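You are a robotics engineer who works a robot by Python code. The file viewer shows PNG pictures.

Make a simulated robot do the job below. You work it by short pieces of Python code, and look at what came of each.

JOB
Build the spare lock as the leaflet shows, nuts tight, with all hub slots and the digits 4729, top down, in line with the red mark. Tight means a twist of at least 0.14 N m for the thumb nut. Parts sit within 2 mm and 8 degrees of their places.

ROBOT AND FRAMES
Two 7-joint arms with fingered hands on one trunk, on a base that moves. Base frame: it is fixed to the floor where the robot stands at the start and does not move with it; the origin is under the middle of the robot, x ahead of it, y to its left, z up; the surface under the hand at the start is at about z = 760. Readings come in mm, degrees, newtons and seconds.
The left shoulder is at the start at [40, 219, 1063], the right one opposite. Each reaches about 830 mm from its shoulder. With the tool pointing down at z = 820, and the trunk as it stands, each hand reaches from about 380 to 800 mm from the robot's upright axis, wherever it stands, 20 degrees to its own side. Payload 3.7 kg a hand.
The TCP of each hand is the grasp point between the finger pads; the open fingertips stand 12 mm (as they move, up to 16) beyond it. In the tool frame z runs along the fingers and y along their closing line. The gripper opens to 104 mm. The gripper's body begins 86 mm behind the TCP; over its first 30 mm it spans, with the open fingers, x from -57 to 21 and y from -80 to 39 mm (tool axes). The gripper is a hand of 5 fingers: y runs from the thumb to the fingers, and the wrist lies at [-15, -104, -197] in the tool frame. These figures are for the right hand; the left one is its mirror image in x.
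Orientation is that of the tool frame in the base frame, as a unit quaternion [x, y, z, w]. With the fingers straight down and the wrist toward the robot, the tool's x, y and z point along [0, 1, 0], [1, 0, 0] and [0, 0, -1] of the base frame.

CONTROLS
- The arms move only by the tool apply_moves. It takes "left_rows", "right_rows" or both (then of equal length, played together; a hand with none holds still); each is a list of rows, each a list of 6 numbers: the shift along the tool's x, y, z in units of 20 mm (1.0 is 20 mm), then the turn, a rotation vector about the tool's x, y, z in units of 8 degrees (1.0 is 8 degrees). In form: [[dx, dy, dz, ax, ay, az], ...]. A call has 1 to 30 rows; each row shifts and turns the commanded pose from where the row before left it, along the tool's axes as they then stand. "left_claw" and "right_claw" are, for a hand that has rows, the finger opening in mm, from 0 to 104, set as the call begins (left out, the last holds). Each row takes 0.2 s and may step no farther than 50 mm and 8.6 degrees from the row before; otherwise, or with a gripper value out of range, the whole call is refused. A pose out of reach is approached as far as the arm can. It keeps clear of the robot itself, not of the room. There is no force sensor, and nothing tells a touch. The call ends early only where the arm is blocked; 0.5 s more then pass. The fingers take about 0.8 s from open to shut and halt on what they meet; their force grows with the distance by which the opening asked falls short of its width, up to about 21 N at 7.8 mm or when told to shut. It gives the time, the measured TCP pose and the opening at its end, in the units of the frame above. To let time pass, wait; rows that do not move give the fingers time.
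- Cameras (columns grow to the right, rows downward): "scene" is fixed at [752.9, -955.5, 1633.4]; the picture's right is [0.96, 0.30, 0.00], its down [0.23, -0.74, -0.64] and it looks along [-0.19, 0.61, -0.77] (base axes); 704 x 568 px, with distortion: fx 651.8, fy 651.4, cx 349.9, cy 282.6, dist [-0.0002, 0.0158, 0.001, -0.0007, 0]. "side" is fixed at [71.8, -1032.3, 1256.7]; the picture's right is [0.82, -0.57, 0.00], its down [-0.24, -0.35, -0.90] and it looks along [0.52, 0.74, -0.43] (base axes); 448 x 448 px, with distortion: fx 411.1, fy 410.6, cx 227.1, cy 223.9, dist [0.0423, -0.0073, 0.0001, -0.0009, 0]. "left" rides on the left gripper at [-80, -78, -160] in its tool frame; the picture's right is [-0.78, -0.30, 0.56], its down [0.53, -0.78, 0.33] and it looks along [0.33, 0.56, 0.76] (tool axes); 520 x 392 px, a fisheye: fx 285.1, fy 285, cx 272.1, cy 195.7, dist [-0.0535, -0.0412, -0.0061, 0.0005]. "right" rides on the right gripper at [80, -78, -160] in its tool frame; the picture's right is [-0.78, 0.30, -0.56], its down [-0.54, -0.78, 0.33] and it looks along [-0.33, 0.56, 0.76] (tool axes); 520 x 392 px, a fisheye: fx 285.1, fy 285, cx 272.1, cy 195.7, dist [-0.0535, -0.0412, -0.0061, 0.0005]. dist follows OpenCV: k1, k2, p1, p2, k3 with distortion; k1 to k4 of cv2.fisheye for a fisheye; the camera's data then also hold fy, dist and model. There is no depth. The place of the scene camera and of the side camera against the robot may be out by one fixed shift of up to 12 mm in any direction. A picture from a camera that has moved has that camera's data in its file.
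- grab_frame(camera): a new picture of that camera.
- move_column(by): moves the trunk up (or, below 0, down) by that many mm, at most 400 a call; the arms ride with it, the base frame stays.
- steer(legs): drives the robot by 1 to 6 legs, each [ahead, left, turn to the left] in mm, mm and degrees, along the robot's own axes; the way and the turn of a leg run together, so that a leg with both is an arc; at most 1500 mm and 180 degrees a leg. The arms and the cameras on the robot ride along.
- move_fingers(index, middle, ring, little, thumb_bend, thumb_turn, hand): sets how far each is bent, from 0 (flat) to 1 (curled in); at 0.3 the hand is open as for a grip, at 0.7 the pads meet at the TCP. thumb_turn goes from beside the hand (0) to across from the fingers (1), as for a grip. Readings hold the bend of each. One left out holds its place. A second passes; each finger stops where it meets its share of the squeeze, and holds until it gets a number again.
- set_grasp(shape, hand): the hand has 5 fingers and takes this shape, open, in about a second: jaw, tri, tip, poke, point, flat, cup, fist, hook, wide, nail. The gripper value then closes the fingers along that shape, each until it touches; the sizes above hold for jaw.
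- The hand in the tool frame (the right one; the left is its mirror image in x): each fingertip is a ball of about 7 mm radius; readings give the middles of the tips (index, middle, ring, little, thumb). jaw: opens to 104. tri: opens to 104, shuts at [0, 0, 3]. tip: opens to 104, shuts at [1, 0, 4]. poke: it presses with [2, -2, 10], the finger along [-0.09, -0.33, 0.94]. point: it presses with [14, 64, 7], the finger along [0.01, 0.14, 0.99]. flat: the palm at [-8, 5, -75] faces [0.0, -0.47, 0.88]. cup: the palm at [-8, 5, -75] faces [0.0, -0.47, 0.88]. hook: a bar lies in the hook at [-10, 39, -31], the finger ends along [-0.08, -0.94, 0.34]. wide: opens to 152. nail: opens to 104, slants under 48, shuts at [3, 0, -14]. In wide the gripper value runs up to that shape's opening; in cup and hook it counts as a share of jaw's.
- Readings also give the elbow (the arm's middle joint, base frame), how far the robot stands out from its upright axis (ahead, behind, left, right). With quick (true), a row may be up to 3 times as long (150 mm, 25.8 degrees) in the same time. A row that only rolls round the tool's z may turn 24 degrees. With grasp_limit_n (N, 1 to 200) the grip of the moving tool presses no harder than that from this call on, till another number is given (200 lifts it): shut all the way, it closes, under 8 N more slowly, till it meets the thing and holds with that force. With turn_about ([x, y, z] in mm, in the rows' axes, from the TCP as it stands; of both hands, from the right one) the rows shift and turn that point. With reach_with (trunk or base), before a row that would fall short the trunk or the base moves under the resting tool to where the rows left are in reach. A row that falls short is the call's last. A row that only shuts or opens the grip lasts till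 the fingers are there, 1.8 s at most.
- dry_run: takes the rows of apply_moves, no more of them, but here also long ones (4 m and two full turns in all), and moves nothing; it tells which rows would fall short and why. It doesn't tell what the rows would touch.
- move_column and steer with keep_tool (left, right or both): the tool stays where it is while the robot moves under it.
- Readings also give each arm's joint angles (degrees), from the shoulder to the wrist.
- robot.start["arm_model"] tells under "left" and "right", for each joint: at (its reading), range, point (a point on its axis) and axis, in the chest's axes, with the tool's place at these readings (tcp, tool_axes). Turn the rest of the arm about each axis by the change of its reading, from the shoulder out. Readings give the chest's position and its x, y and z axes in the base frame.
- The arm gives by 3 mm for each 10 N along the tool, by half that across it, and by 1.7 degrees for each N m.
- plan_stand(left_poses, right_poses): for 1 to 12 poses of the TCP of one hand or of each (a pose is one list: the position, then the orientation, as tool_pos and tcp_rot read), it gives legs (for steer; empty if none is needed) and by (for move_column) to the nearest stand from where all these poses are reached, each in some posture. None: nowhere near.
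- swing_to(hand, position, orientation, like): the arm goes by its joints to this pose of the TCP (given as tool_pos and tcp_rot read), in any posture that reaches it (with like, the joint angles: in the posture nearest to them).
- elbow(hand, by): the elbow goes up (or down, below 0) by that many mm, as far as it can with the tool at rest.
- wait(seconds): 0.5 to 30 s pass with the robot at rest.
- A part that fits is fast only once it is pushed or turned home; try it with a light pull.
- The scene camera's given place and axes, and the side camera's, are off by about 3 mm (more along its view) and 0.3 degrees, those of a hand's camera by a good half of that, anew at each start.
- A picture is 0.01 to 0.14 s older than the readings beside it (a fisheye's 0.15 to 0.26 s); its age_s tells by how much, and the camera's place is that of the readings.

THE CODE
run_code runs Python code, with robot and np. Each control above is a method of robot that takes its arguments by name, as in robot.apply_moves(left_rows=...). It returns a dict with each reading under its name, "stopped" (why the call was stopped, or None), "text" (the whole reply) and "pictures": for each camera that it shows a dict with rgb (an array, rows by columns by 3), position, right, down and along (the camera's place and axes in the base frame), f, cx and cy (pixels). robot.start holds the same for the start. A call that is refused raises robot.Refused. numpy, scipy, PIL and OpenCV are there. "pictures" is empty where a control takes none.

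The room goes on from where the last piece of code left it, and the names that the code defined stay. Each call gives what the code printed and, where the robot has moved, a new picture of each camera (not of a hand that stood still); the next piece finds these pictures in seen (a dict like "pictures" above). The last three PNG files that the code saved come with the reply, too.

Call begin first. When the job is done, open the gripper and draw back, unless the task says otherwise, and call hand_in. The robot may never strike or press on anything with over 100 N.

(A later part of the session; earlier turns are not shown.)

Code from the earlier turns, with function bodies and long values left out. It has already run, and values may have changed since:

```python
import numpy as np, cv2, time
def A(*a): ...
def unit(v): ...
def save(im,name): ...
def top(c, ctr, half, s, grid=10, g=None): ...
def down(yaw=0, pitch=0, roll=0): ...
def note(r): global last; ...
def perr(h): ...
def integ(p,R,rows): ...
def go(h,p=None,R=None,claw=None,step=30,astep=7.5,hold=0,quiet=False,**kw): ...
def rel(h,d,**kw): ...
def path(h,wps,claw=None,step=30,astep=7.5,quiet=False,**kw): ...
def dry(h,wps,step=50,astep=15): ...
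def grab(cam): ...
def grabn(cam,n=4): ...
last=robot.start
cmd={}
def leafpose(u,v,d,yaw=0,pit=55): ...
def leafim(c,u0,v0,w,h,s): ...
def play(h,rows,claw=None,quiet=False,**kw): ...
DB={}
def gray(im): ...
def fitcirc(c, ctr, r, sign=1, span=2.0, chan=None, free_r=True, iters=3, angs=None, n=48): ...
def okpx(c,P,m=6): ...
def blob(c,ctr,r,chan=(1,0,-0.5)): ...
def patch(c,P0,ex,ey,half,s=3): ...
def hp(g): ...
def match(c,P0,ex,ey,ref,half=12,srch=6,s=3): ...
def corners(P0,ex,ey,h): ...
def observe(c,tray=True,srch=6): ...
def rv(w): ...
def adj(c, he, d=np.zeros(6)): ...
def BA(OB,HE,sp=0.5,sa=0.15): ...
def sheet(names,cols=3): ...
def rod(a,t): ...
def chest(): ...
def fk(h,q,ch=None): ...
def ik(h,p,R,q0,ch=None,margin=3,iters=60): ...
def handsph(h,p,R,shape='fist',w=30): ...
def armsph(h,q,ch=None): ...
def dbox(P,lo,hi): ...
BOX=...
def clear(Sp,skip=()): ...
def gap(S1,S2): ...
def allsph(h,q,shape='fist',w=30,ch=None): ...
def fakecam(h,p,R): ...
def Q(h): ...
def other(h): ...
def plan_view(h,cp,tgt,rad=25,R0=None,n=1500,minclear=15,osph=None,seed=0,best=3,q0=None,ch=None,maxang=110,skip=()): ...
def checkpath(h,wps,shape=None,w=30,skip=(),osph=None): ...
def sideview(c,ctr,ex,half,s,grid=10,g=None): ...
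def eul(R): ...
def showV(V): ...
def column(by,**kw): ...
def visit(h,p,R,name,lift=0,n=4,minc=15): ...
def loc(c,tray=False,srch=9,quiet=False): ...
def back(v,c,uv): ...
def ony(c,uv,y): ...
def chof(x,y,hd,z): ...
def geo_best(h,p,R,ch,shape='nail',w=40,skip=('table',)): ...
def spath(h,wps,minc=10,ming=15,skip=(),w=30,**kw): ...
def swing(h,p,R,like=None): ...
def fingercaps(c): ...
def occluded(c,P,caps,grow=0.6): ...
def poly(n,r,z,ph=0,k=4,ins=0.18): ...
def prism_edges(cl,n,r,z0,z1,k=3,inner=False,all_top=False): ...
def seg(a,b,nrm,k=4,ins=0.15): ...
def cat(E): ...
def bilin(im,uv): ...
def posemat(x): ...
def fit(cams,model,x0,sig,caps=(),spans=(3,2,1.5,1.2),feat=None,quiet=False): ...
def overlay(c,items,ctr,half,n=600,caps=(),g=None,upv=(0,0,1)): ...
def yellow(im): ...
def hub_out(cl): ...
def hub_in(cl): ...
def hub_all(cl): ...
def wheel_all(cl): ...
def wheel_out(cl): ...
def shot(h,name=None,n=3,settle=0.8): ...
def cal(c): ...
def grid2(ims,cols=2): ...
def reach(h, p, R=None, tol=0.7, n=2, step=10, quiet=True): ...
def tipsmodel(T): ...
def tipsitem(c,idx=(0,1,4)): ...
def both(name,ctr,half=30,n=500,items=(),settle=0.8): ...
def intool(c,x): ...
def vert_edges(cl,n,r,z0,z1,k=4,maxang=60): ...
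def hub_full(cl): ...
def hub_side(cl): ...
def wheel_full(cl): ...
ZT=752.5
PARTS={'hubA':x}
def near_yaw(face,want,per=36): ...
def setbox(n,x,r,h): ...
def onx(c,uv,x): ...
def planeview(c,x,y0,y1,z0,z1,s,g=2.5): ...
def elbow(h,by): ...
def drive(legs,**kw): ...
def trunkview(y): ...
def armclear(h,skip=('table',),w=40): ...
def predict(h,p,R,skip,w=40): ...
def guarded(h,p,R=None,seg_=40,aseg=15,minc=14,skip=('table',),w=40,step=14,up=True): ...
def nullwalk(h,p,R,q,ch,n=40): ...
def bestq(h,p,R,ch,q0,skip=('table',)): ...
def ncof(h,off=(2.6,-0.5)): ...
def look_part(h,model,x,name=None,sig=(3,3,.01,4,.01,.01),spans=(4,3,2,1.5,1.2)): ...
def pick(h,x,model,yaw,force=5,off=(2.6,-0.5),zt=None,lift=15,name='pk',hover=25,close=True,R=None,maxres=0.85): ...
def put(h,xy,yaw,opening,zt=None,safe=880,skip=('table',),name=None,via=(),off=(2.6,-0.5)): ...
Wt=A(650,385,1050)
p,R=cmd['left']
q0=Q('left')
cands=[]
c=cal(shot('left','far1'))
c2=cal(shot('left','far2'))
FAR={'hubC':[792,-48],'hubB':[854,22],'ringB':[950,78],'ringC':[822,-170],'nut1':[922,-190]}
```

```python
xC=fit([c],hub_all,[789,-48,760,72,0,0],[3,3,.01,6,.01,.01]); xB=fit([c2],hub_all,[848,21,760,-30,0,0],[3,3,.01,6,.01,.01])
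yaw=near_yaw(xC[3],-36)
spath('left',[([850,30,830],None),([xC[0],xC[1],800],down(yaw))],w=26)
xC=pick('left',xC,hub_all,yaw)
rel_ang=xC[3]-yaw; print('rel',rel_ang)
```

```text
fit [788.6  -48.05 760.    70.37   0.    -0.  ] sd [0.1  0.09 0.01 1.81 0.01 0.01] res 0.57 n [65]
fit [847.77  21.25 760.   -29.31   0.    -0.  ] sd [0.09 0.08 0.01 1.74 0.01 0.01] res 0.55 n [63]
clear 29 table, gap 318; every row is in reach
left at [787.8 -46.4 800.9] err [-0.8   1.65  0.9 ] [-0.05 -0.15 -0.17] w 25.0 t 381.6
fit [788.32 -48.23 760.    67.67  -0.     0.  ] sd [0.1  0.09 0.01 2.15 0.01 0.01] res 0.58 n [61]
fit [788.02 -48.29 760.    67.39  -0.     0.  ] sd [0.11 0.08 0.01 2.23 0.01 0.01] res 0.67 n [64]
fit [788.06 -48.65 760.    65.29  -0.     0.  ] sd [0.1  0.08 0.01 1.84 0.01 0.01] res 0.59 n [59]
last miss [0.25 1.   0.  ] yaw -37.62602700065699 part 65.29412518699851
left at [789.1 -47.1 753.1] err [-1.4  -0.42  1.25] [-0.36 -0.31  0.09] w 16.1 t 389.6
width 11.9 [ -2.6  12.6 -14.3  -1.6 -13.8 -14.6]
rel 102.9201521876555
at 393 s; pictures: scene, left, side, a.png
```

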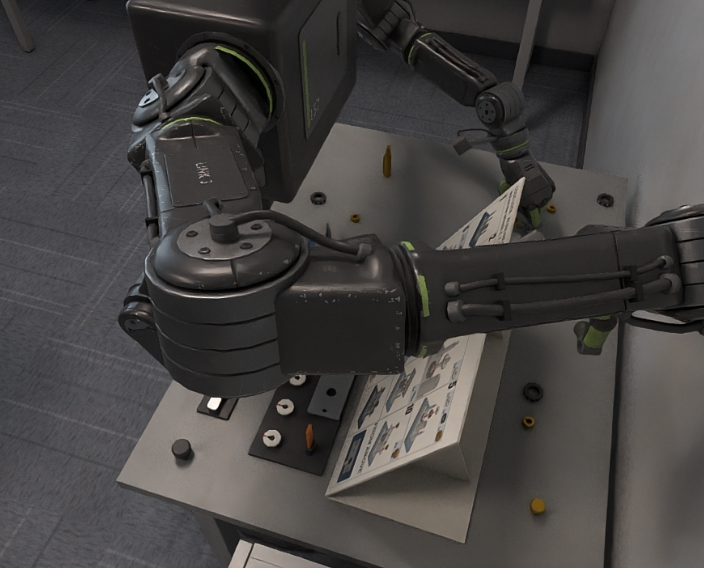

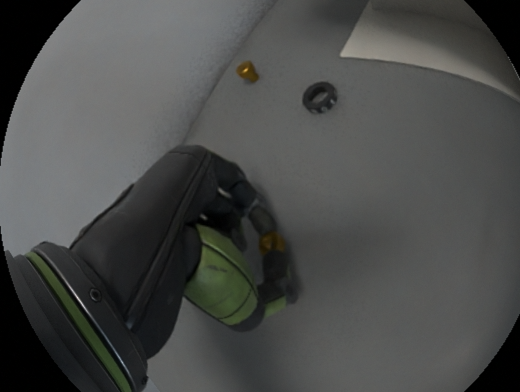

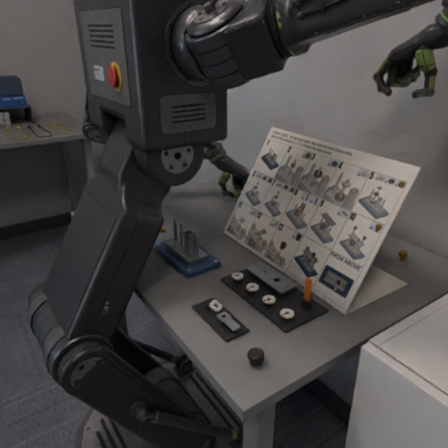

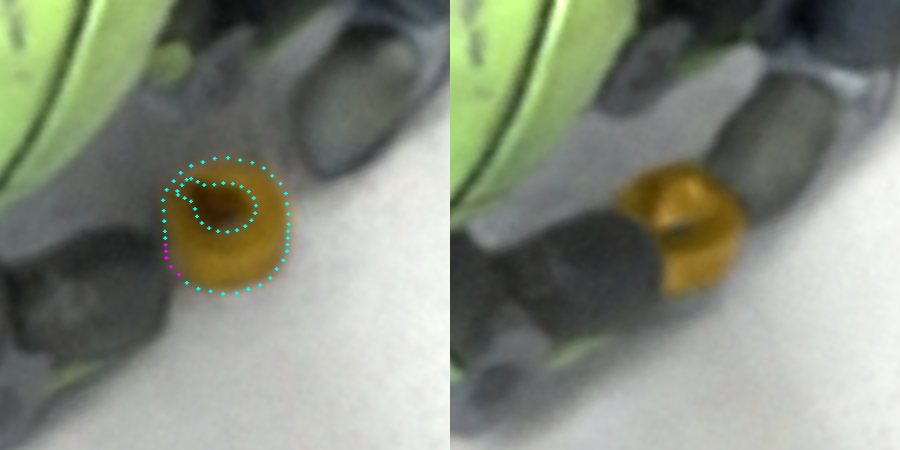

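```python
def stage(h,nm,xy,yaw,rel_ang,kind,safe=860,via=()):
    op=26 if kind=='hub' else 40; model=hub_all if kind=='hub' else wheel_all
    c=put(h,xy,yaw,op,safe=safe,via=via,name='st_'+nm)
    x=fit([c],model,[*xy,760,yaw+rel_ang,0,0],[3,3,.01,6,.01,.01],caps=fingercaps(c))
    PARTS[nm]=x; setbox(nm,x,8 if kind=='hub' else 14,8)
    save(overlay(c,[(model,x)],x[:3],25,450),'b.png'); return x
stage('left','hubC',[665,45],40,105,'hub',safe=830)
yaw=near_yaw(xB[3],42)
spath('left',[(cmd['left'][0]+A(0,0,30),None),([xB[0],xB[1],810],down(yaw))],w=26,skip=('table',))
xB=pick('left',xB,hub_all,yaw); rel_ang=xB[3]-yaw; print(rel_ang)
```

```text
clear 61 pin, gap 318; every row is in reach
left at [661.7  47.2 778.7] err [-2.01 -0.11  1.2 ] [ 0.    0.   -0.16] w 12.8 t 396.5
left at [663.8  47.1 752.1] err [-0.32 -0.87 -0.09] [ 0.11 -0.3  -0.05] w 12.8 t 400.8
fit [665.3   45.87 760.   134.82  -0.     0.  ] sd [0.11 0.11 0.01 2.09 0.01 0.01] res 0.73 n [62]
clear 21 hubC, gap 318; every row is in reach
left at [845.4  20.4 808.9] err [-2.37 -0.85 -1.1 ] [-0.21  0.09 -0.23] w 26.0 t 406.7
fit [849.87  22.62 760.   -28.77  -0.    -0.  ] sd [0.1  0.12 0.01 1.93 0.01 0.01] res 0.65 n [64]
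fit [850.23  20.78 760.   -26.88  -0.    -0.  ] sd [0.1  0.12 0.01 1.91 0.01 0.01] res 0.68 n [55]
fit [849.2   22.22 760.   -28.12  -0.    -0.  ] sd [0.08 0.12 0.01 1.57 0.01 0.01] res 0.59 n [59]
last miss [-1.39  2.58  0.  ] yaw 42.690692883680214 part -28.120209150389034
left at [848.7  26.3 753.3] err [0.4  1.46 2.  ] [-0.15 -0.06 -0.23] w 17.5 t 415.5
width 11.6 [ -4.6  11.6 -13.6  -3.  -13.9 -15. ]
-70.81090203406924
at 419 s; pictures: scene, left, side, b.png, a.png
```

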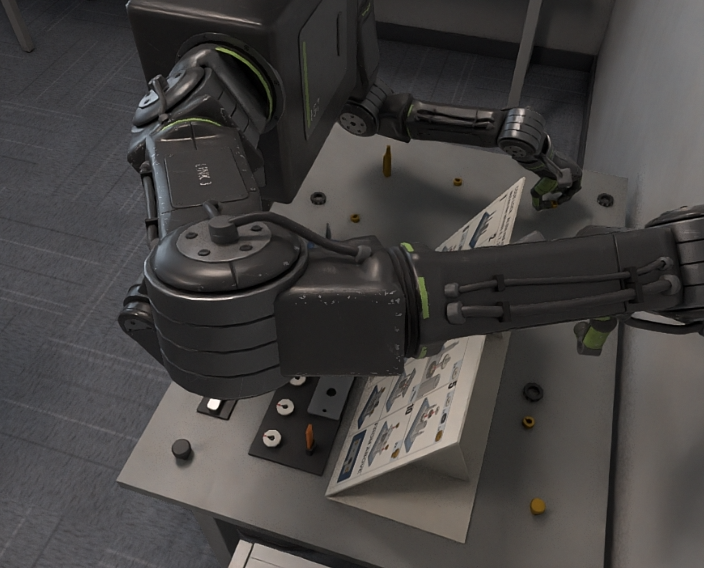

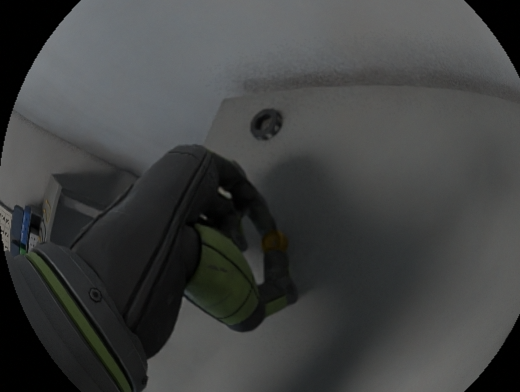

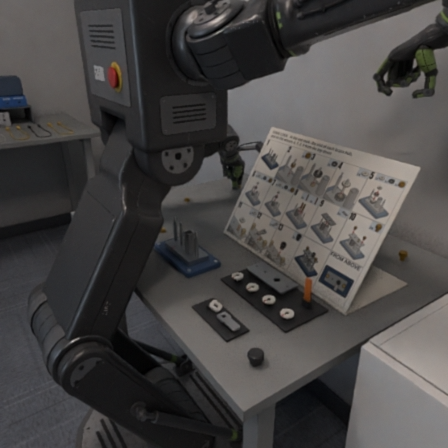

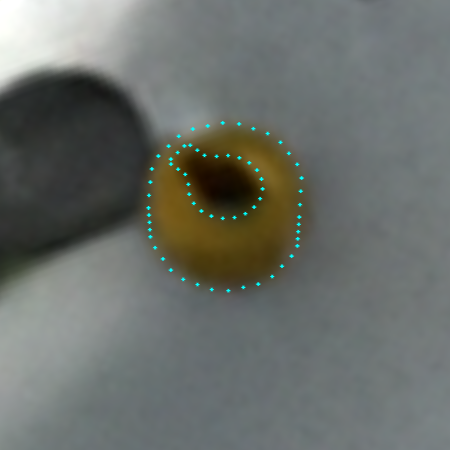

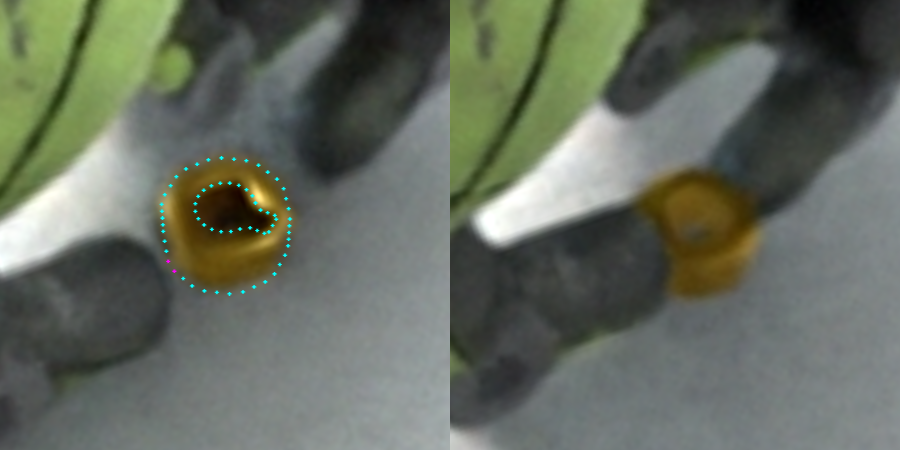

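```python
stage('left','hubB',[590,-112],-70,-71,'hub',safe=870,via=[([740,-20,870],down(-30))])
print(Q('left'),last['left_elbow'])
spath('left',[(cmd['left'][0]+A(0,0,60),None),([700,-60,850],None),([815,-130,820],down(-75))],w=40,claw=40)
c=cal(shot('left','far3'))
best=None
for a in range(0,36,6):
    x=fit([c],wheel_all,[819,-169,760,a,0,0],[3,3,.01,3,.01,.01],caps=fingercaps(c),quiet=True); print(a,x,'%.2f'%fit.res)
save(np.hstack([top(c,[819,-169,768],22,12,grid=10),overlay(c,[],[915,-186,770],25,528)]),'a.png')
```

```text
Traceback (most recent call last):
  File "code66", line 2, in <module>
    stage('left','hubB',[590,-112],-70,-71,'hub',safe=870,via=[([740,-20,870],down(-30))])
    ~~~~~^^^^^^^^^^^^^^^^^^^^^^^^^^^^^^^^^^^^^^^^^^^^^^^^^^^^^^^^^^^^^^^^^^^^^^^^^^^^^^^^^
  File "code65", line 4, in stage
    c=put(h,xy,yaw,op,safe=safe,via=via,name='st_'+nm)
  File "code57", line 24, in put
    spath(h,[(A(*cmd[h][0][:2],max(safe,cmd[h][0][2])),None)]+list(via)+[(A(*p[:2],safe),R),(p+A(0,0,25),R)],skip=skip,step=22,w=opening)
    ~~~~~^^^^^^^^^^^^^^^^^^^^^^^^^^^^^^^^^^^^^^^^^^^^^^^^^^^^^^^^^^^^^^^^^^^^^^^^^^^^^^^^^^^^^^^^^^^^^^^^^^^^^^^^^^^^^^^^^^^^^^^^^^^^^^^^
  File "code32", line 5, in spath
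    if 'every row' not in t or cl_<minc or gp<ming: raise RuntimeError('path refused: '+t)
                                                    ^^^^^^^^^^^^^^^^^^^^^^^^^^^^^^^^^^^^^^
RuntimeError: path refused: clear 31 pin, gap 318; left hand would fall short: row 11, 12 (row 11: joint 4 at its end (1 is at the shoulder); short by 20.0 mm and 4.0 degrees; another posture of the arm reaches the last pose; with reach_with the robot looks for a place from which the rows are in reach)
at 419 s; pictures: scene, side
```

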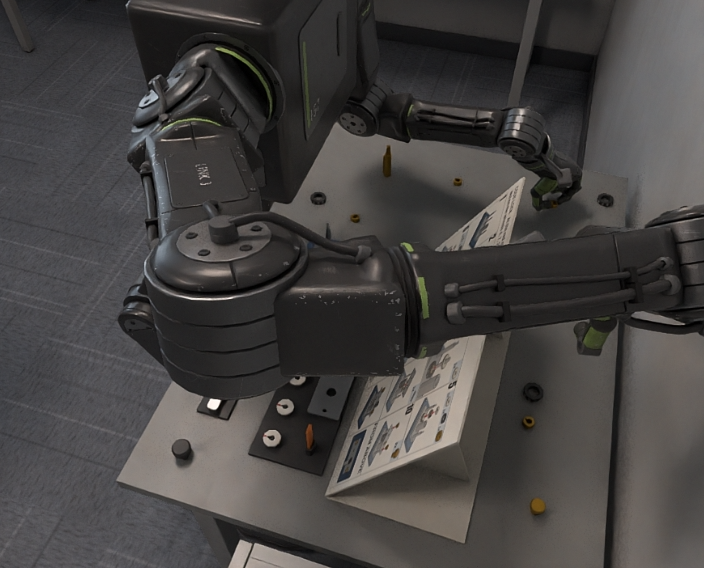

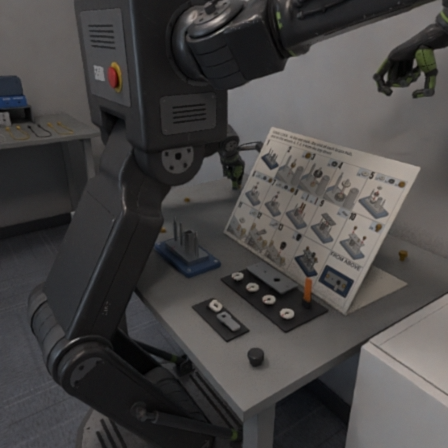

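```python
stage('left','hubB',[605,-112],-70,-71,'hub',safe=800,via=[([760,-20,800],down(-30)),([700,-90,800],down(-70))])
print(Q('left'),last['left_elbow'])
spath('left',[(cmd['left'][0]+A(0,0,20),None),([720,-80,805],None),([815,-130,815],down(-75))],w=40,claw=40)
c=cal(shot('left','far3'))
for a in range(0,36,6):
    x=fit([c],wheel_all,[819,-169,760,a,0,0],[3,3,.01,3,.01,.01],caps=fingercaps(c),quiet=True); print(a,x,'%.2f'%fit.res)
save(np.hstack([top(c,[819,-169,768],22,12,grid=10),overlay(c,[],[915,-186,770],25,528)]),'a.png')
```

```text
clear 33 pin, gap 318; every row is in reach
left at [ 607.5 -108.6  776.9] err [-0.11  2.98 -0.6 ] [-0.25  0.07  0.15] w 11.7 t 424.0
left at [ 607.2 -113.4  752.7] err [-0.9  -0.18  1.44] [-0.34 -0.06  0.15] w 11.2 t 428.2
fit [ 602.97 -111.41  760.   -140.9    -0.     -0.  ] sd [0.1  0.09 0.01 1.8  0.01 0.01] res 0.66 n [62]
[-19.5  58.5 -33.8 132.   43.8 -42.7 -23.4] [408.2, 214.1, 1057.0]
clear 27 hubB, gap 318; every row is in reach
left at [ 813.7 -130.8  815.5] err [-1.3 -0.8  0.5] [ 0.08  0.24 -0.07] w 40.3 t 434.2
0 [ 817.6  -168.43  760.      2.03   -0.     -0.  ] 0.60
6 [ 817.5  -168.5   760.      6.21   -0.     -0.  ] 0.60
12 [ 817.47 -168.34  760.     17.77   -0.      0.  ] 0.52
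18 [ 817.49 -168.35  760.     20.61   -0.     -0.  ] 0.53
24 [ 817.46 -168.38  760.     23.24   -0.     -0.  ] 0.52
30 [ 817.47 -168.42  760.     27.     -0.     -0.  ] 0.55
at 435 s; pictures: scene, left, side, b.png, a.png
```

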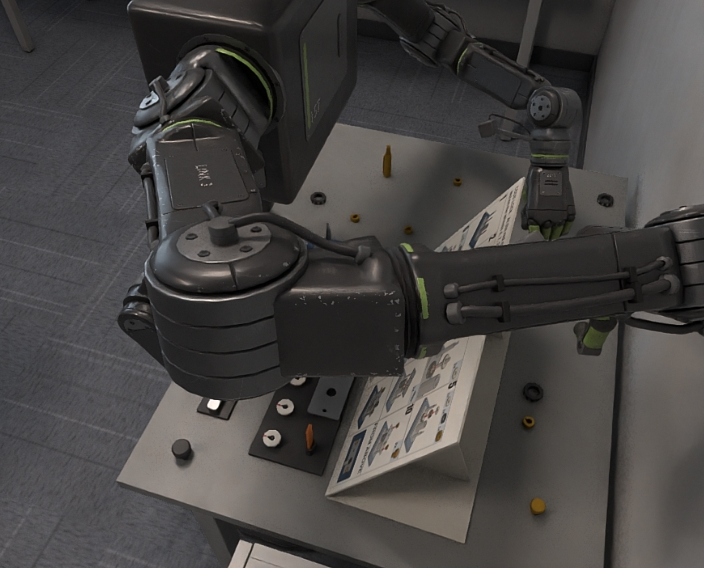

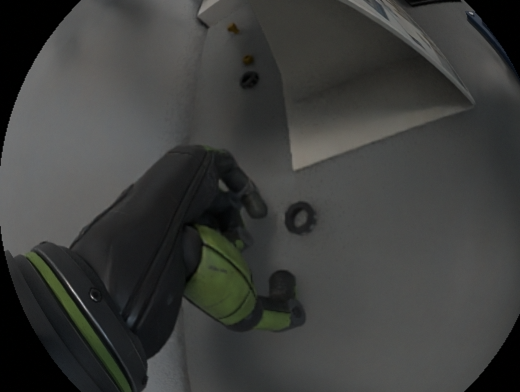

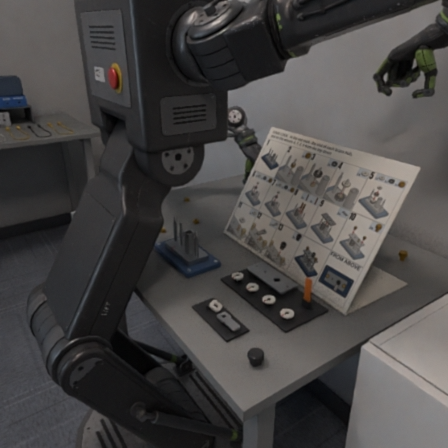

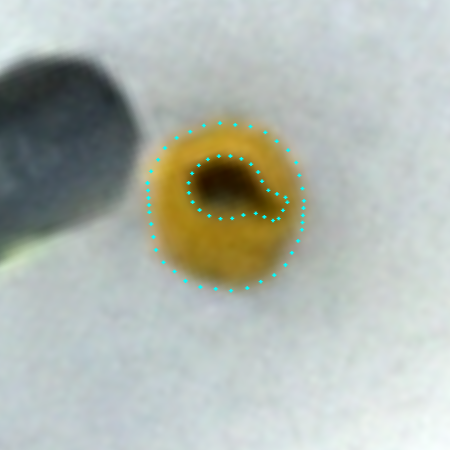

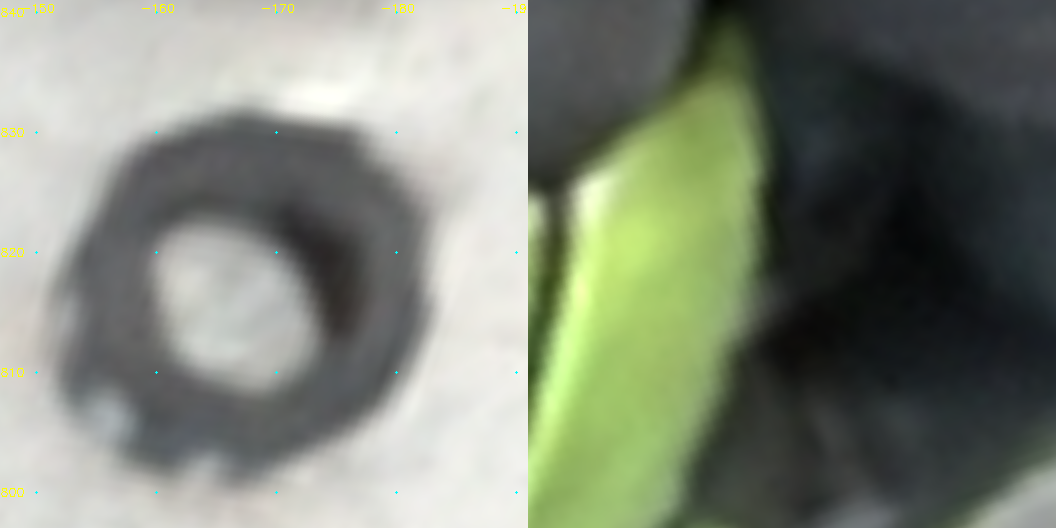

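```python
xw=A(817.5,-168.4,760,21,0,0); yaw=-51
BOX['nut1']=([905,-197,760],[927,-175,785])
spath('left',[([817,-168,800],down(yaw))],w=40)
print(predict('left',[817,-168,752],down(yaw),('table',)))
xw=pick('left',xw,wheel_all,yaw)
```

```text
clear 29 table, gap 318; every row is in reach
left at [ 817.2 -165.9  800.7] err [0.2 2.1 0.7] [0.07 0.15 0.05] w 40.3 t 436.1
(np.float64(30.270823928770277), 'leaf')
fit [ 818.13 -168.64  760.     21.57    0.      0.  ] sd [0.09 0.08 0.01 1.65 0.01 0.01] res 0.51 n [69]
fit [ 818.16 -168.77  760.     20.61    0.      0.  ] sd [0.1  0.08 0.01 1.6  0.01 0.01] res 0.61 n [64]
fit [ 818.82 -167.29  760.     19.84    0.      0.  ] sd [0.09 0.07 0.01 1.34 0.01 0.01] res 0.54 n [75]
last miss [1.46 1.36 0.  ] yaw -51 part 19.83721700867053
left at [ 823.3 -166.8  753.2] err [ 0.16 -1.35  1.61] [-0.04  0.11 -0.1 ] w 28.8 t 443.8
width 24.0 [ -2.3  18.8 -14.1  -1.8 -20.7 -15.1]
at 447 s; pictures: scene, left, side, a.png
```

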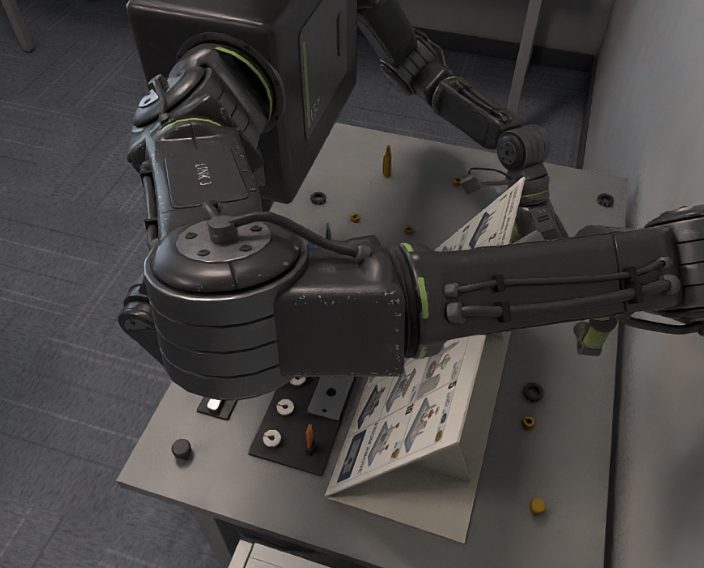

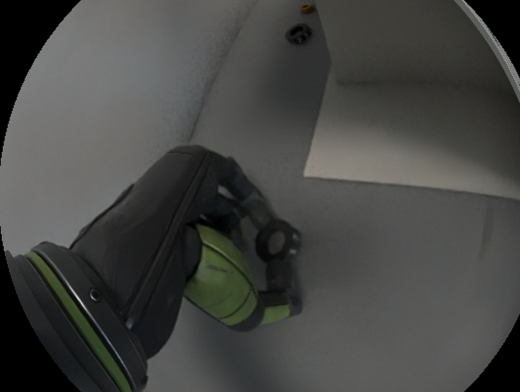

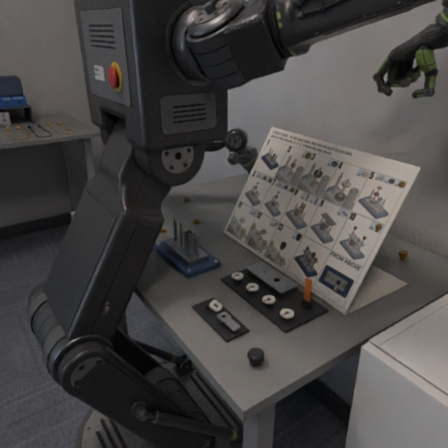

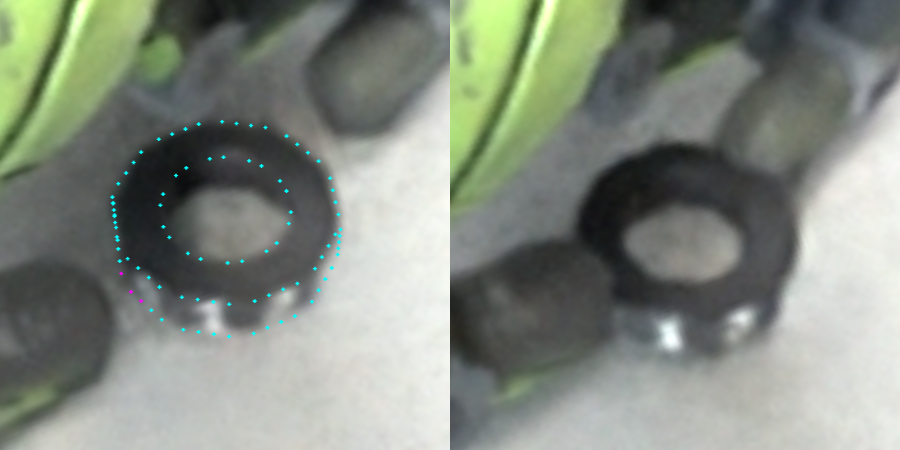

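```python
stage('left','whC',[688,-45],-30,71,'wheel',safe=800,via=[([810,-90,800],None)])
spath('left',[(cmd['left'][0]+A(0,0,20),None),([870,-60,800],down(-40))],w=40)
c=cal(shot('left','far4'))
spath('left',[([900,60,800],down(35))],w=40)
c2=cal(shot('left','far5'))
for a in range(0,36,6):
    x=fit([c2],wheel_all,[944.5,75,760,a,0,0],[3,3,.01,3,.01,.01],caps=fingercaps(c2),quiet=True); print(a,x,'%.2f'%fit.res)
save(np.hstack([top(c2,[945,75,768],22,12,grid=10),overlay(c,[],[915,-186,770],25,528),overlay(cal(DB['pk3']),[],[915,-186,770],25,528)]),'a.png')
```

```text
clear 37 leaf, gap 318; every row is in reach
left at [689.  -41.3 777.1] err [-0.73  1.7  -0.4 ] [-0.02  0.26 -0.16] w 24.1 t 450.1
left at [689.4 -44.6 753.3] err [-0.88 -0.43  0.47] [-0.02  0.26 -0.16] w 24.3 t 454.3
fit [685.97 -48.44 760.    41.11   0.     0.  ] sd [0.1  0.07 0.01 1.32 0.01 0.01] res 0.46 n [77]
clear 25 whC, gap 318; every row is in reach
left at [867.8 -61.9 800.3] err [-2.2 -1.9  0.3] [-0.   -0.    0.05] w 41.5 t 460.7
clear 29 table, gap 318; every row is in reach
left at [899.1  60.5 801.5] err [-0.9  0.5  1.5] [-0.2   0.11 -0.18] w 41.5 t 463.9
0 [947.67  77.43 760.     1.84   0.     0.  ] 0.54
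6 [947.6   77.47 760.     4.9    0.     0.  ] 0.53
12 [947.6   77.54 760.     8.78  -0.     0.  ] 0.51
18 [947.57  77.58 760.    15.26  -0.     0.  ] 0.50
24 [947.64  77.59 760.    22.98  -0.     0.  ] 0.57
30 [947.61  77.5  760.    33.54   0.     0.  ] 0.53
at 465 s; pictures: scene, left, side, b.png, a.png
```

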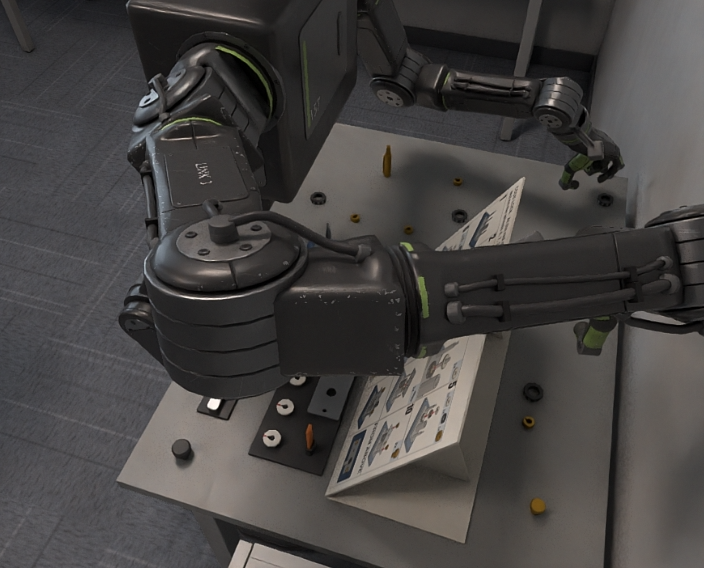

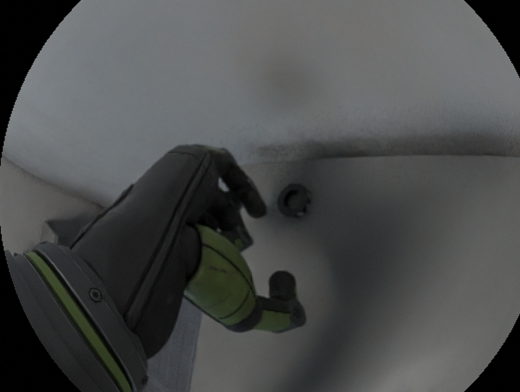

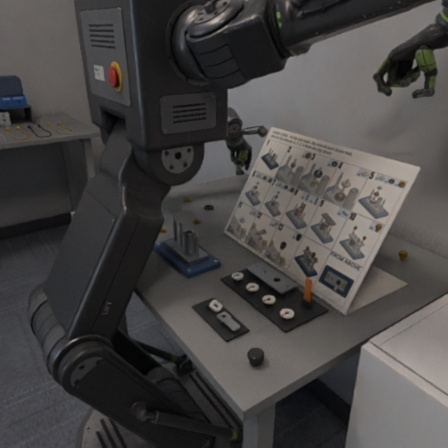

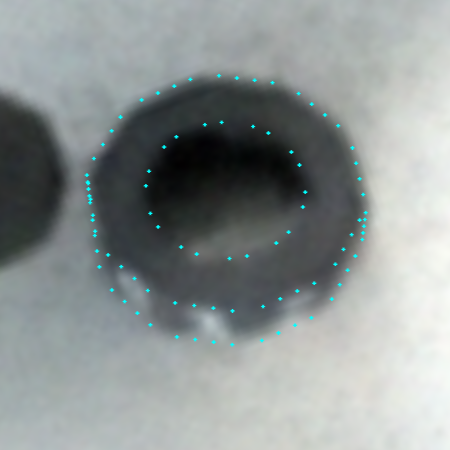

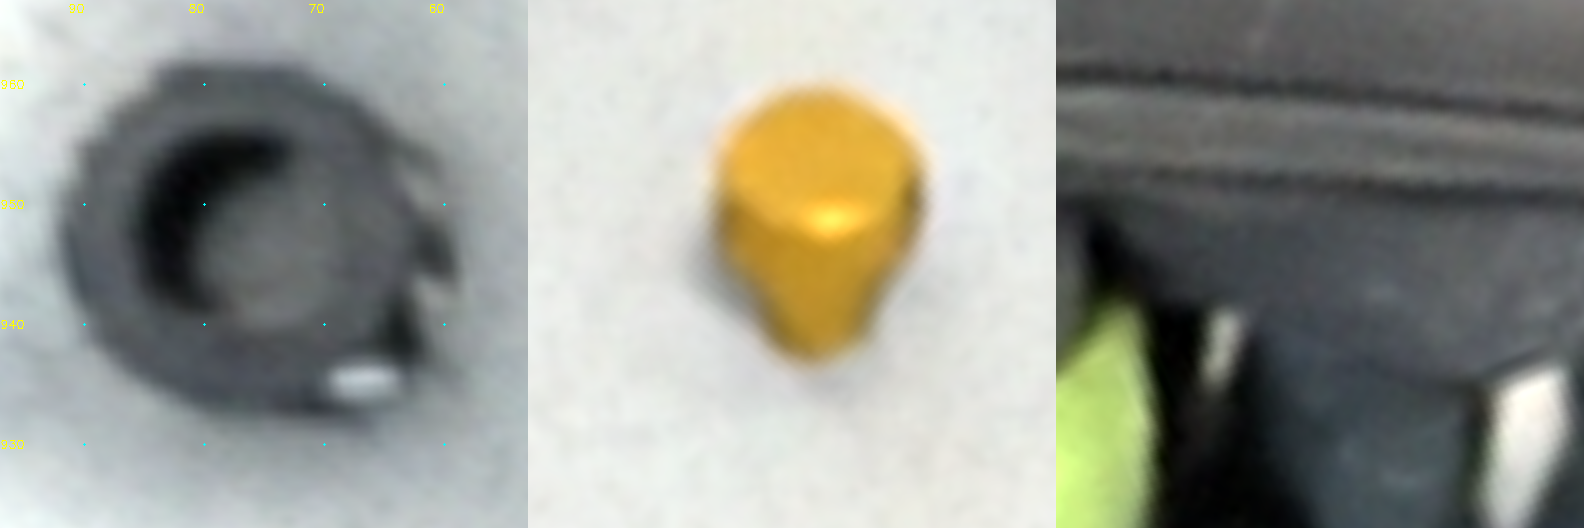

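```python
def handsph(h,p,R,shape='fist',w=30):
    s=[(-15,-104,-197,52),(-15,-71,-153,46),(-15,-42,-115,45),(85,-86,-172,28),(35,-75,-160,22),(0,-12,-85,30),(-32,-12,-85,30),(2,15,-75,24),(-32,15,-75,24),(5,-32,-62,20),(-25,15,-50,22),(-40,12,-55,20)]
    if shape=='fist': s+=[(15,10,-25,16),(10,-15,-35,18),(2,15,-55,28)]
    elif shape=='nail': s+=[(2.6,w/2+7,-14,7.5),(2.6,-w/2-7,-15,7.5),(2.6,w/2+25,-17,9),(3,w/2+42,-36,10.5),(3,w/4+40,-60,12),(2.6,-w/2-31,-20,10),(2.6,-w/2-28,-48,14),(-10,5,-31,8),(-10,32,-31,9)]
    else: s+=[(x,w/2+7,4,8) for x in ((9,-9) if shape=='tri' else (0,))]+[(x,w/2+18,-8,9) for x in (9,-9)]+[(x,w/3+30,-34,11) for x in (9,-9)]+[(0,-w/2-7,3,8),(0,-w/2-19,-16,10),(0,-w/2-25,-42,14)]
    s=A(s)
    if h=='left': s[:,0]*=-1
    return np.c_[p+s[:,:3]@R.T,s[:,3]]
for yaw in (42,47,52): print(yaw,predict('left',A(947.6,77.5,752)-down(yaw)@ncof('left'),down(yaw),('table',),37))
def pick(h,x,model,yaw,force=5,off=(2.6,-0.5),zt=None,lift=15,name='pk',hover=25,R=None,maxres=0.85,claw=0):
    zt=ZT if zt is None else zt; x=A(x); off=ncof(h,off); R=down(yaw) if R is None else R
    reach(h,A(*x[:2],zt+hover)-R@off,R,n=0)
    c,x=look_part(h,model,x,name+'0'); es=[]; os_=[]
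    # estimate the command that centres the pinch from each look, and use their running mean
    for k,dz in enumerate((12,6,3)):
        e=x[:3]-(c['tool'][0]+c['tool'][1]@off); es.append((cmd[h][0]+e)[:2]); os_.append(perr(h)[0][2])
        go(h,A(*np.mean(es[-2:],0),zt+dz-np.mean(os_[-2:])),step=5,quiet=True)
        c,x=look_part(h,model,x,name+str(k+1),spans=(3,2,1.5,1.2))
    e=x[:3]-(c['tool'][0]+c['tool'][1]@off); e[2]=0; os_.append(perr(h)[0][2])
    print('last miss (tool)',R.T@e,'yaw',yaw,'part',x[3]); ims=[overlay(c,[(model,x)],x[:3]+A(0,0,4),30,450,fingercaps(c))]
    if np.linalg.norm(e)>3 or fit.res>maxres: save(ims[0],'a.png'); raise RuntimeError('check')
    go(h,A(*(cmd[h][0]+0.4*e)[:2],zt-np.mean(os_[-3:])-0.7),step=2,hold=1,quiet=True)
    go(h,claw=claw,grasp_limit_n=force); note(robot.wait(seconds=0.6))
    rel(h,[0,0,lift],step=6,quiet=True)
    c=cal(shot(h,name+'4',settle=1.5)); print('width',last[h+'_width'],c['tips'][[0,4]].ravel())
    ims.append(overlay(c,[],c['tool'][0]+c['tool'][1]@(off+A(0,0,-12)),30,450)); save(np.hstack(ims),'a.png')
    return x
go('left',claw=37,hold=2,quiet=True)
spath('left',[([925,77,800],down(48)),([944,79,790],None)],w=37,minc=6,skip=('table',),step=10)
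xw=pick('left',A(947.6,77.5,760,1,0,0),wheel_all,48)
```

```text
42 (np.float64(7.354384162192559), 'wall')
47 (np.float64(10.9354139534679), 'wall')
52 (np.float64(14.967956804020673), 'wall')
clear 14 wall, gap 318; every row is in reach
left at [944.5  78.8 791.4] err [ 0.5 -0.2  1.4] [-0.21  0.08 -0.2 ] w 37.4 t 468.0
fit [946.42  76.54 760.    -0.67  -0.    -0.  ] sd [0.08 0.09 0.01 1.41 0.01 0.01] res 0.46 n [64]
fit [946.27  77.39 760.     1.43   0.    -0.  ] sd [0.08 0.09 0.01 1.49 0.01 0.01] res 0.45 n [65]
fit [946.49  77.78 760.     2.57  -0.    -0.  ] sd [0.08 0.09 0.01 1.43 0.01 0.01] res 0.54 n [68]
fit [945.79  76.59 760.     1.26   0.    -0.  ] sd [0.07 0.09 0.01 1.34 0.01 0.01] res 0.44 n [64]
last miss (tool) [-0.95 -1.95  0.  ] yaw 48 part 1.2582153594508776
left at [944.2  79.1 752.7] err [-1.07 -0.06  0.66] [-0.26 -0.02 -0.2 ] w 25.8 t 477.2
width 23.8 [ -2.8  19.3 -12.9  -1.7 -20.7 -15.2]
at 480 s; pictures: scene, left, side, a.png
```

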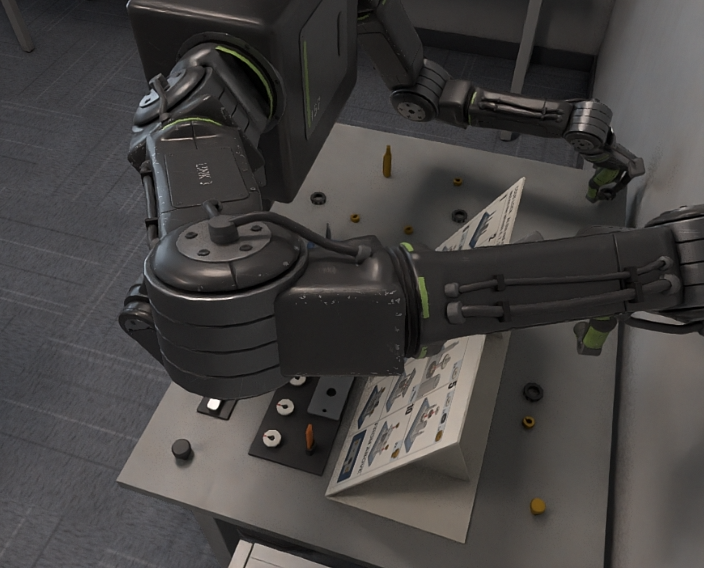

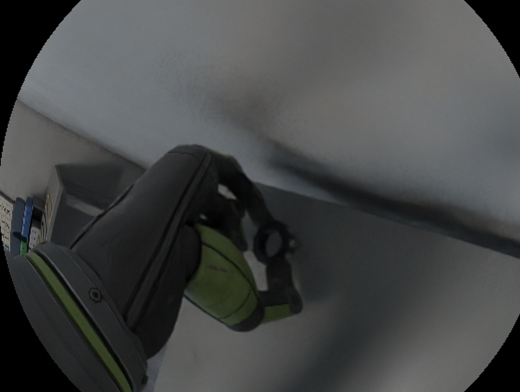

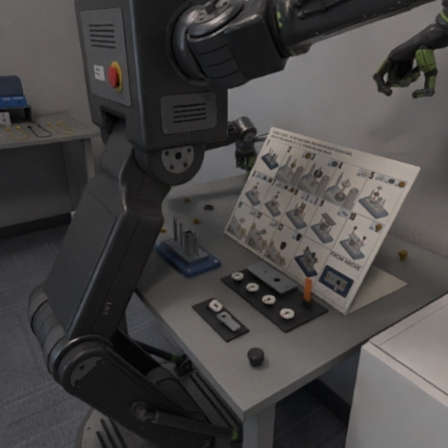

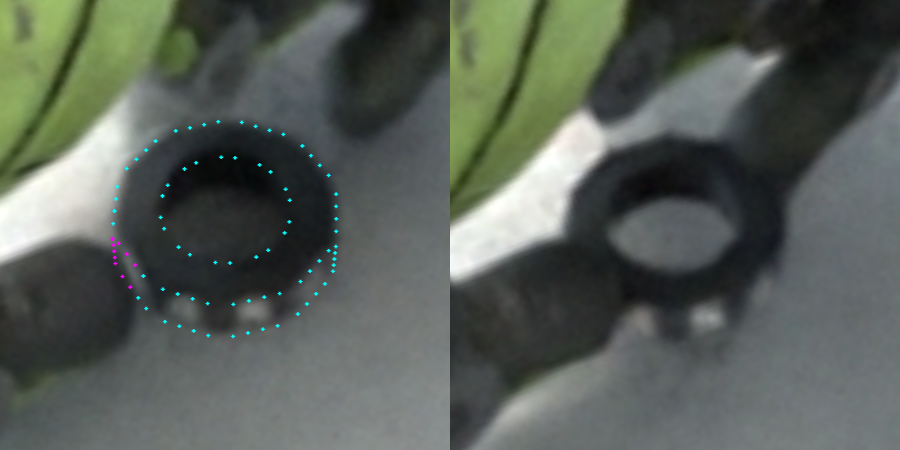

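```python
rel('left',[-40,0,20],step=10,quiet=True)
stage('left','whB',[612,-20],-10,-47,'wheel',safe=800,via=[([780,0,800],down(0))])
spath('left',[(cmd['left'][0]+A(0,0,20),None),([800,-60,815],down(-40)),([895,-150,815],down(-45))],w=34,claw=34)
c=cal(shot('left','far6')); c4=cal(DB['far4']); c1=cal(DB['far1'])
NUT=dict(r=9.3,h=22,s=5.3,hs=12,n=12)
def nut_out(cl):
    E=prism_edges(cl,NUT['n'],NUT['r'],NUT['hs'],NUT['h'],k=2)
    P,T,N=cat(prism_edges(cl,12,NUT['s'],0,NUT['hs'],k=2))
    # hide stem points that the head covers
    t=((NUT['hs']-P[:,2])/(cl[2]-P[:,2]+1e-9)); Qp=P+(cl-P)*t[:,None]; m=(np.hypot(Qp[:,0],Qp[:,1])>NUT['r']+0.3)|(cl[2]<NUT['hs'])
    m&=P[:,2]<NUT['hs']-0.5
    P2,T2,N2=cat(E); d=unit(A(cl[0],cl[1],0)); side=np.abs(P2@np.cross(d,[0,0,1]))
    m2=~((P2[:,2]<NUT['hs']+.1)&(side<NUT['s']+.5))
    return [(P2[m2],T2[m2],N2[m2]),(P[m],T[m],N[m])]
ims=[]
for k in (c,c4,c1):
    x=fit([k],nut_out,[915,-186,760,0,0,0],[4,4,.01,.01,.01,.01],spans=(6,4,3,2,1.5),caps=fingercaps(k)); ims.append(overlay(k,[(nut_out,x)],x[:3]+A(0,0,11),20,480))
save(np.hstack(ims),'a.png')
```

```text
clear 22 whC, gap 318; every row is in reach
left at [614.7 -18.2 779.1] err [ 1.76 -0.67  1.6 ] [-0.15  0.18 -0.07] w 24.6 t 486.3
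left at [613.6 -18.5 751.9] err [ 0.87 -1.44  1.15] [-0.41 -0.05 -0.14] w 24.7 t 490.5
fit [611.54 -21.64 760.   -56.4   -0.     0.  ] sd [0.09 0.08 0.01 1.45 0.01 0.01] res 0.49 n [69]
clear 28 pin, gap 318; every row is in reach
left at [ 895.  -150.1  815.5] err [ 0.  -0.1  0.5] [ 0.26 -0.02 -0.33] w 34.7 t 497.4
fit [ 916.51 -192.15  760.     -0.     -0.     -0.  ] sd [0.16 0.11 0.01 0.01 0.01 0.01] res 0.55 n [41]
fit [ 915.05 -188.96  760.      0.     -0.     -0.  ] sd [0.19 0.15 0.01 0.01 0.01 0.01] res 0.61 n [48]
fit [ 916.66 -191.01  760.      0.      0.     -0.  ] sd [0.18 0.18 0.01 0.01 0.01 0.01] res 0.59 n [47]
at 498 s; pictures: scene, left, side, b.png, a.png
```

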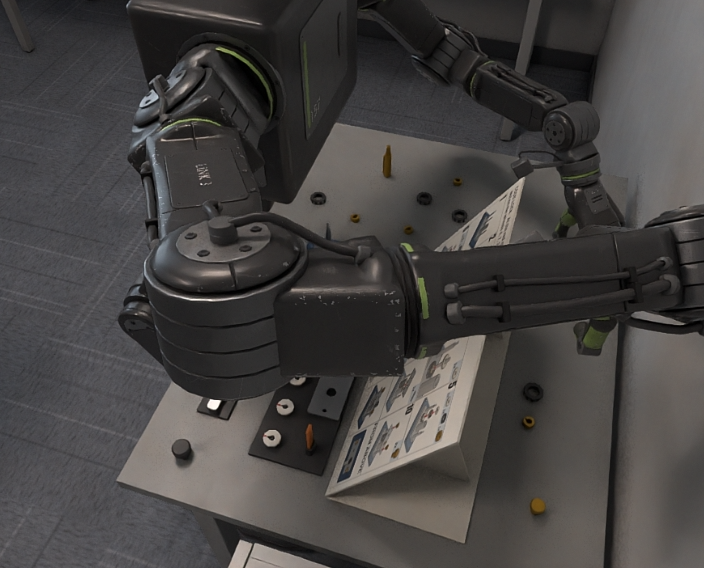

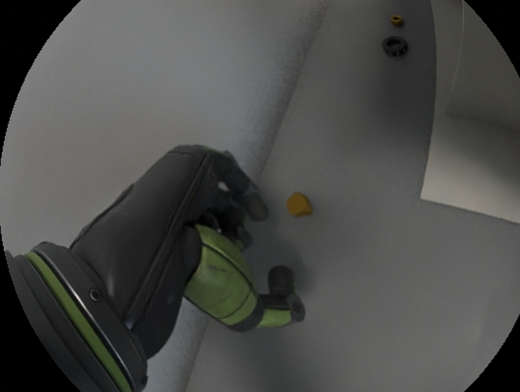

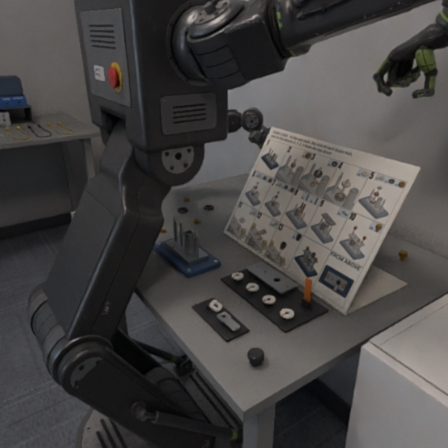

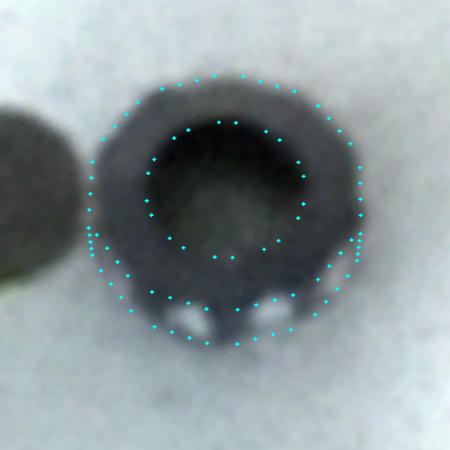

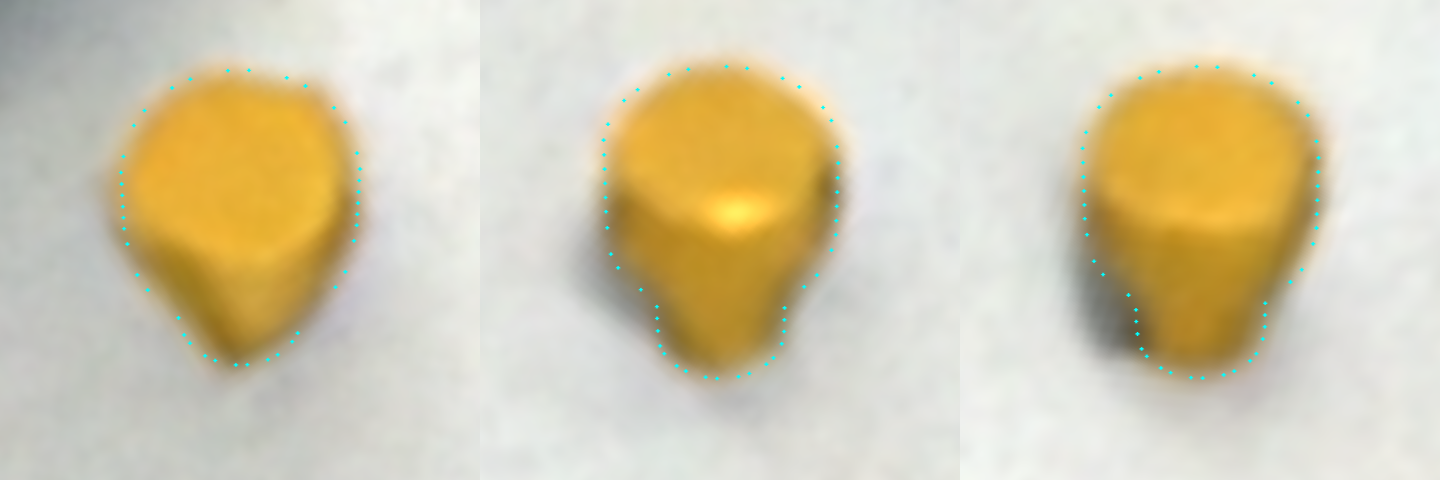

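```python
del BOX['nut1']
note(robot.set_grasp(shape='tri',hand='left')); go('left',claw=32,hold=2,quiet=True)
print(predict('left',[916,-191,780],down(-45),('table',),32))
ZN=760+17+3.6
xn=pick('left',A(916,-191,760,0,0,0),nut_out,-45,off=(0,1.3),zt=ZN+0.7,hover=28)
```

```text
(np.float64(18.785028423920444), 'leaf')
fit [ 915.8  -190.19  760.      1.48    0.     -0.  ] sd [0.14 0.1  0.01 2.43 0.01 0.01] res 0.52 n [40]
fit [ 913.95 -190.74  760.      2.73    0.     -0.  ] sd [0.13 0.09 0.01 2.47 0.01 0.01] res 0.45 n [41]
fit [ 914.99 -191.3   760.      2.95    0.     -0.  ] sd [0.14 0.09 0.01 2.44 0.01 0.01] res 0.44 n [42]
fit [ 915.07 -189.34  760.      2.94   -0.     -0.  ] sd [0.13 0.1  0.01 2.48 0.01 0.01] res 0.52 n [42]
last miss (tool) [ 1.65 -0.02  0.  ] yaw -45 part 2.936814375509233
left at [ 913.8 -189.4  779.6] err [-0.94 -0.9  -1.05] [ 0.26 -0.02 -0.23] w 11.8 t 511.1
width 11.3 [ -8.1  11.8   3.3  -0.5 -15.3   3.7]
at 514 s; pictures: scene, left, side, a.png
```

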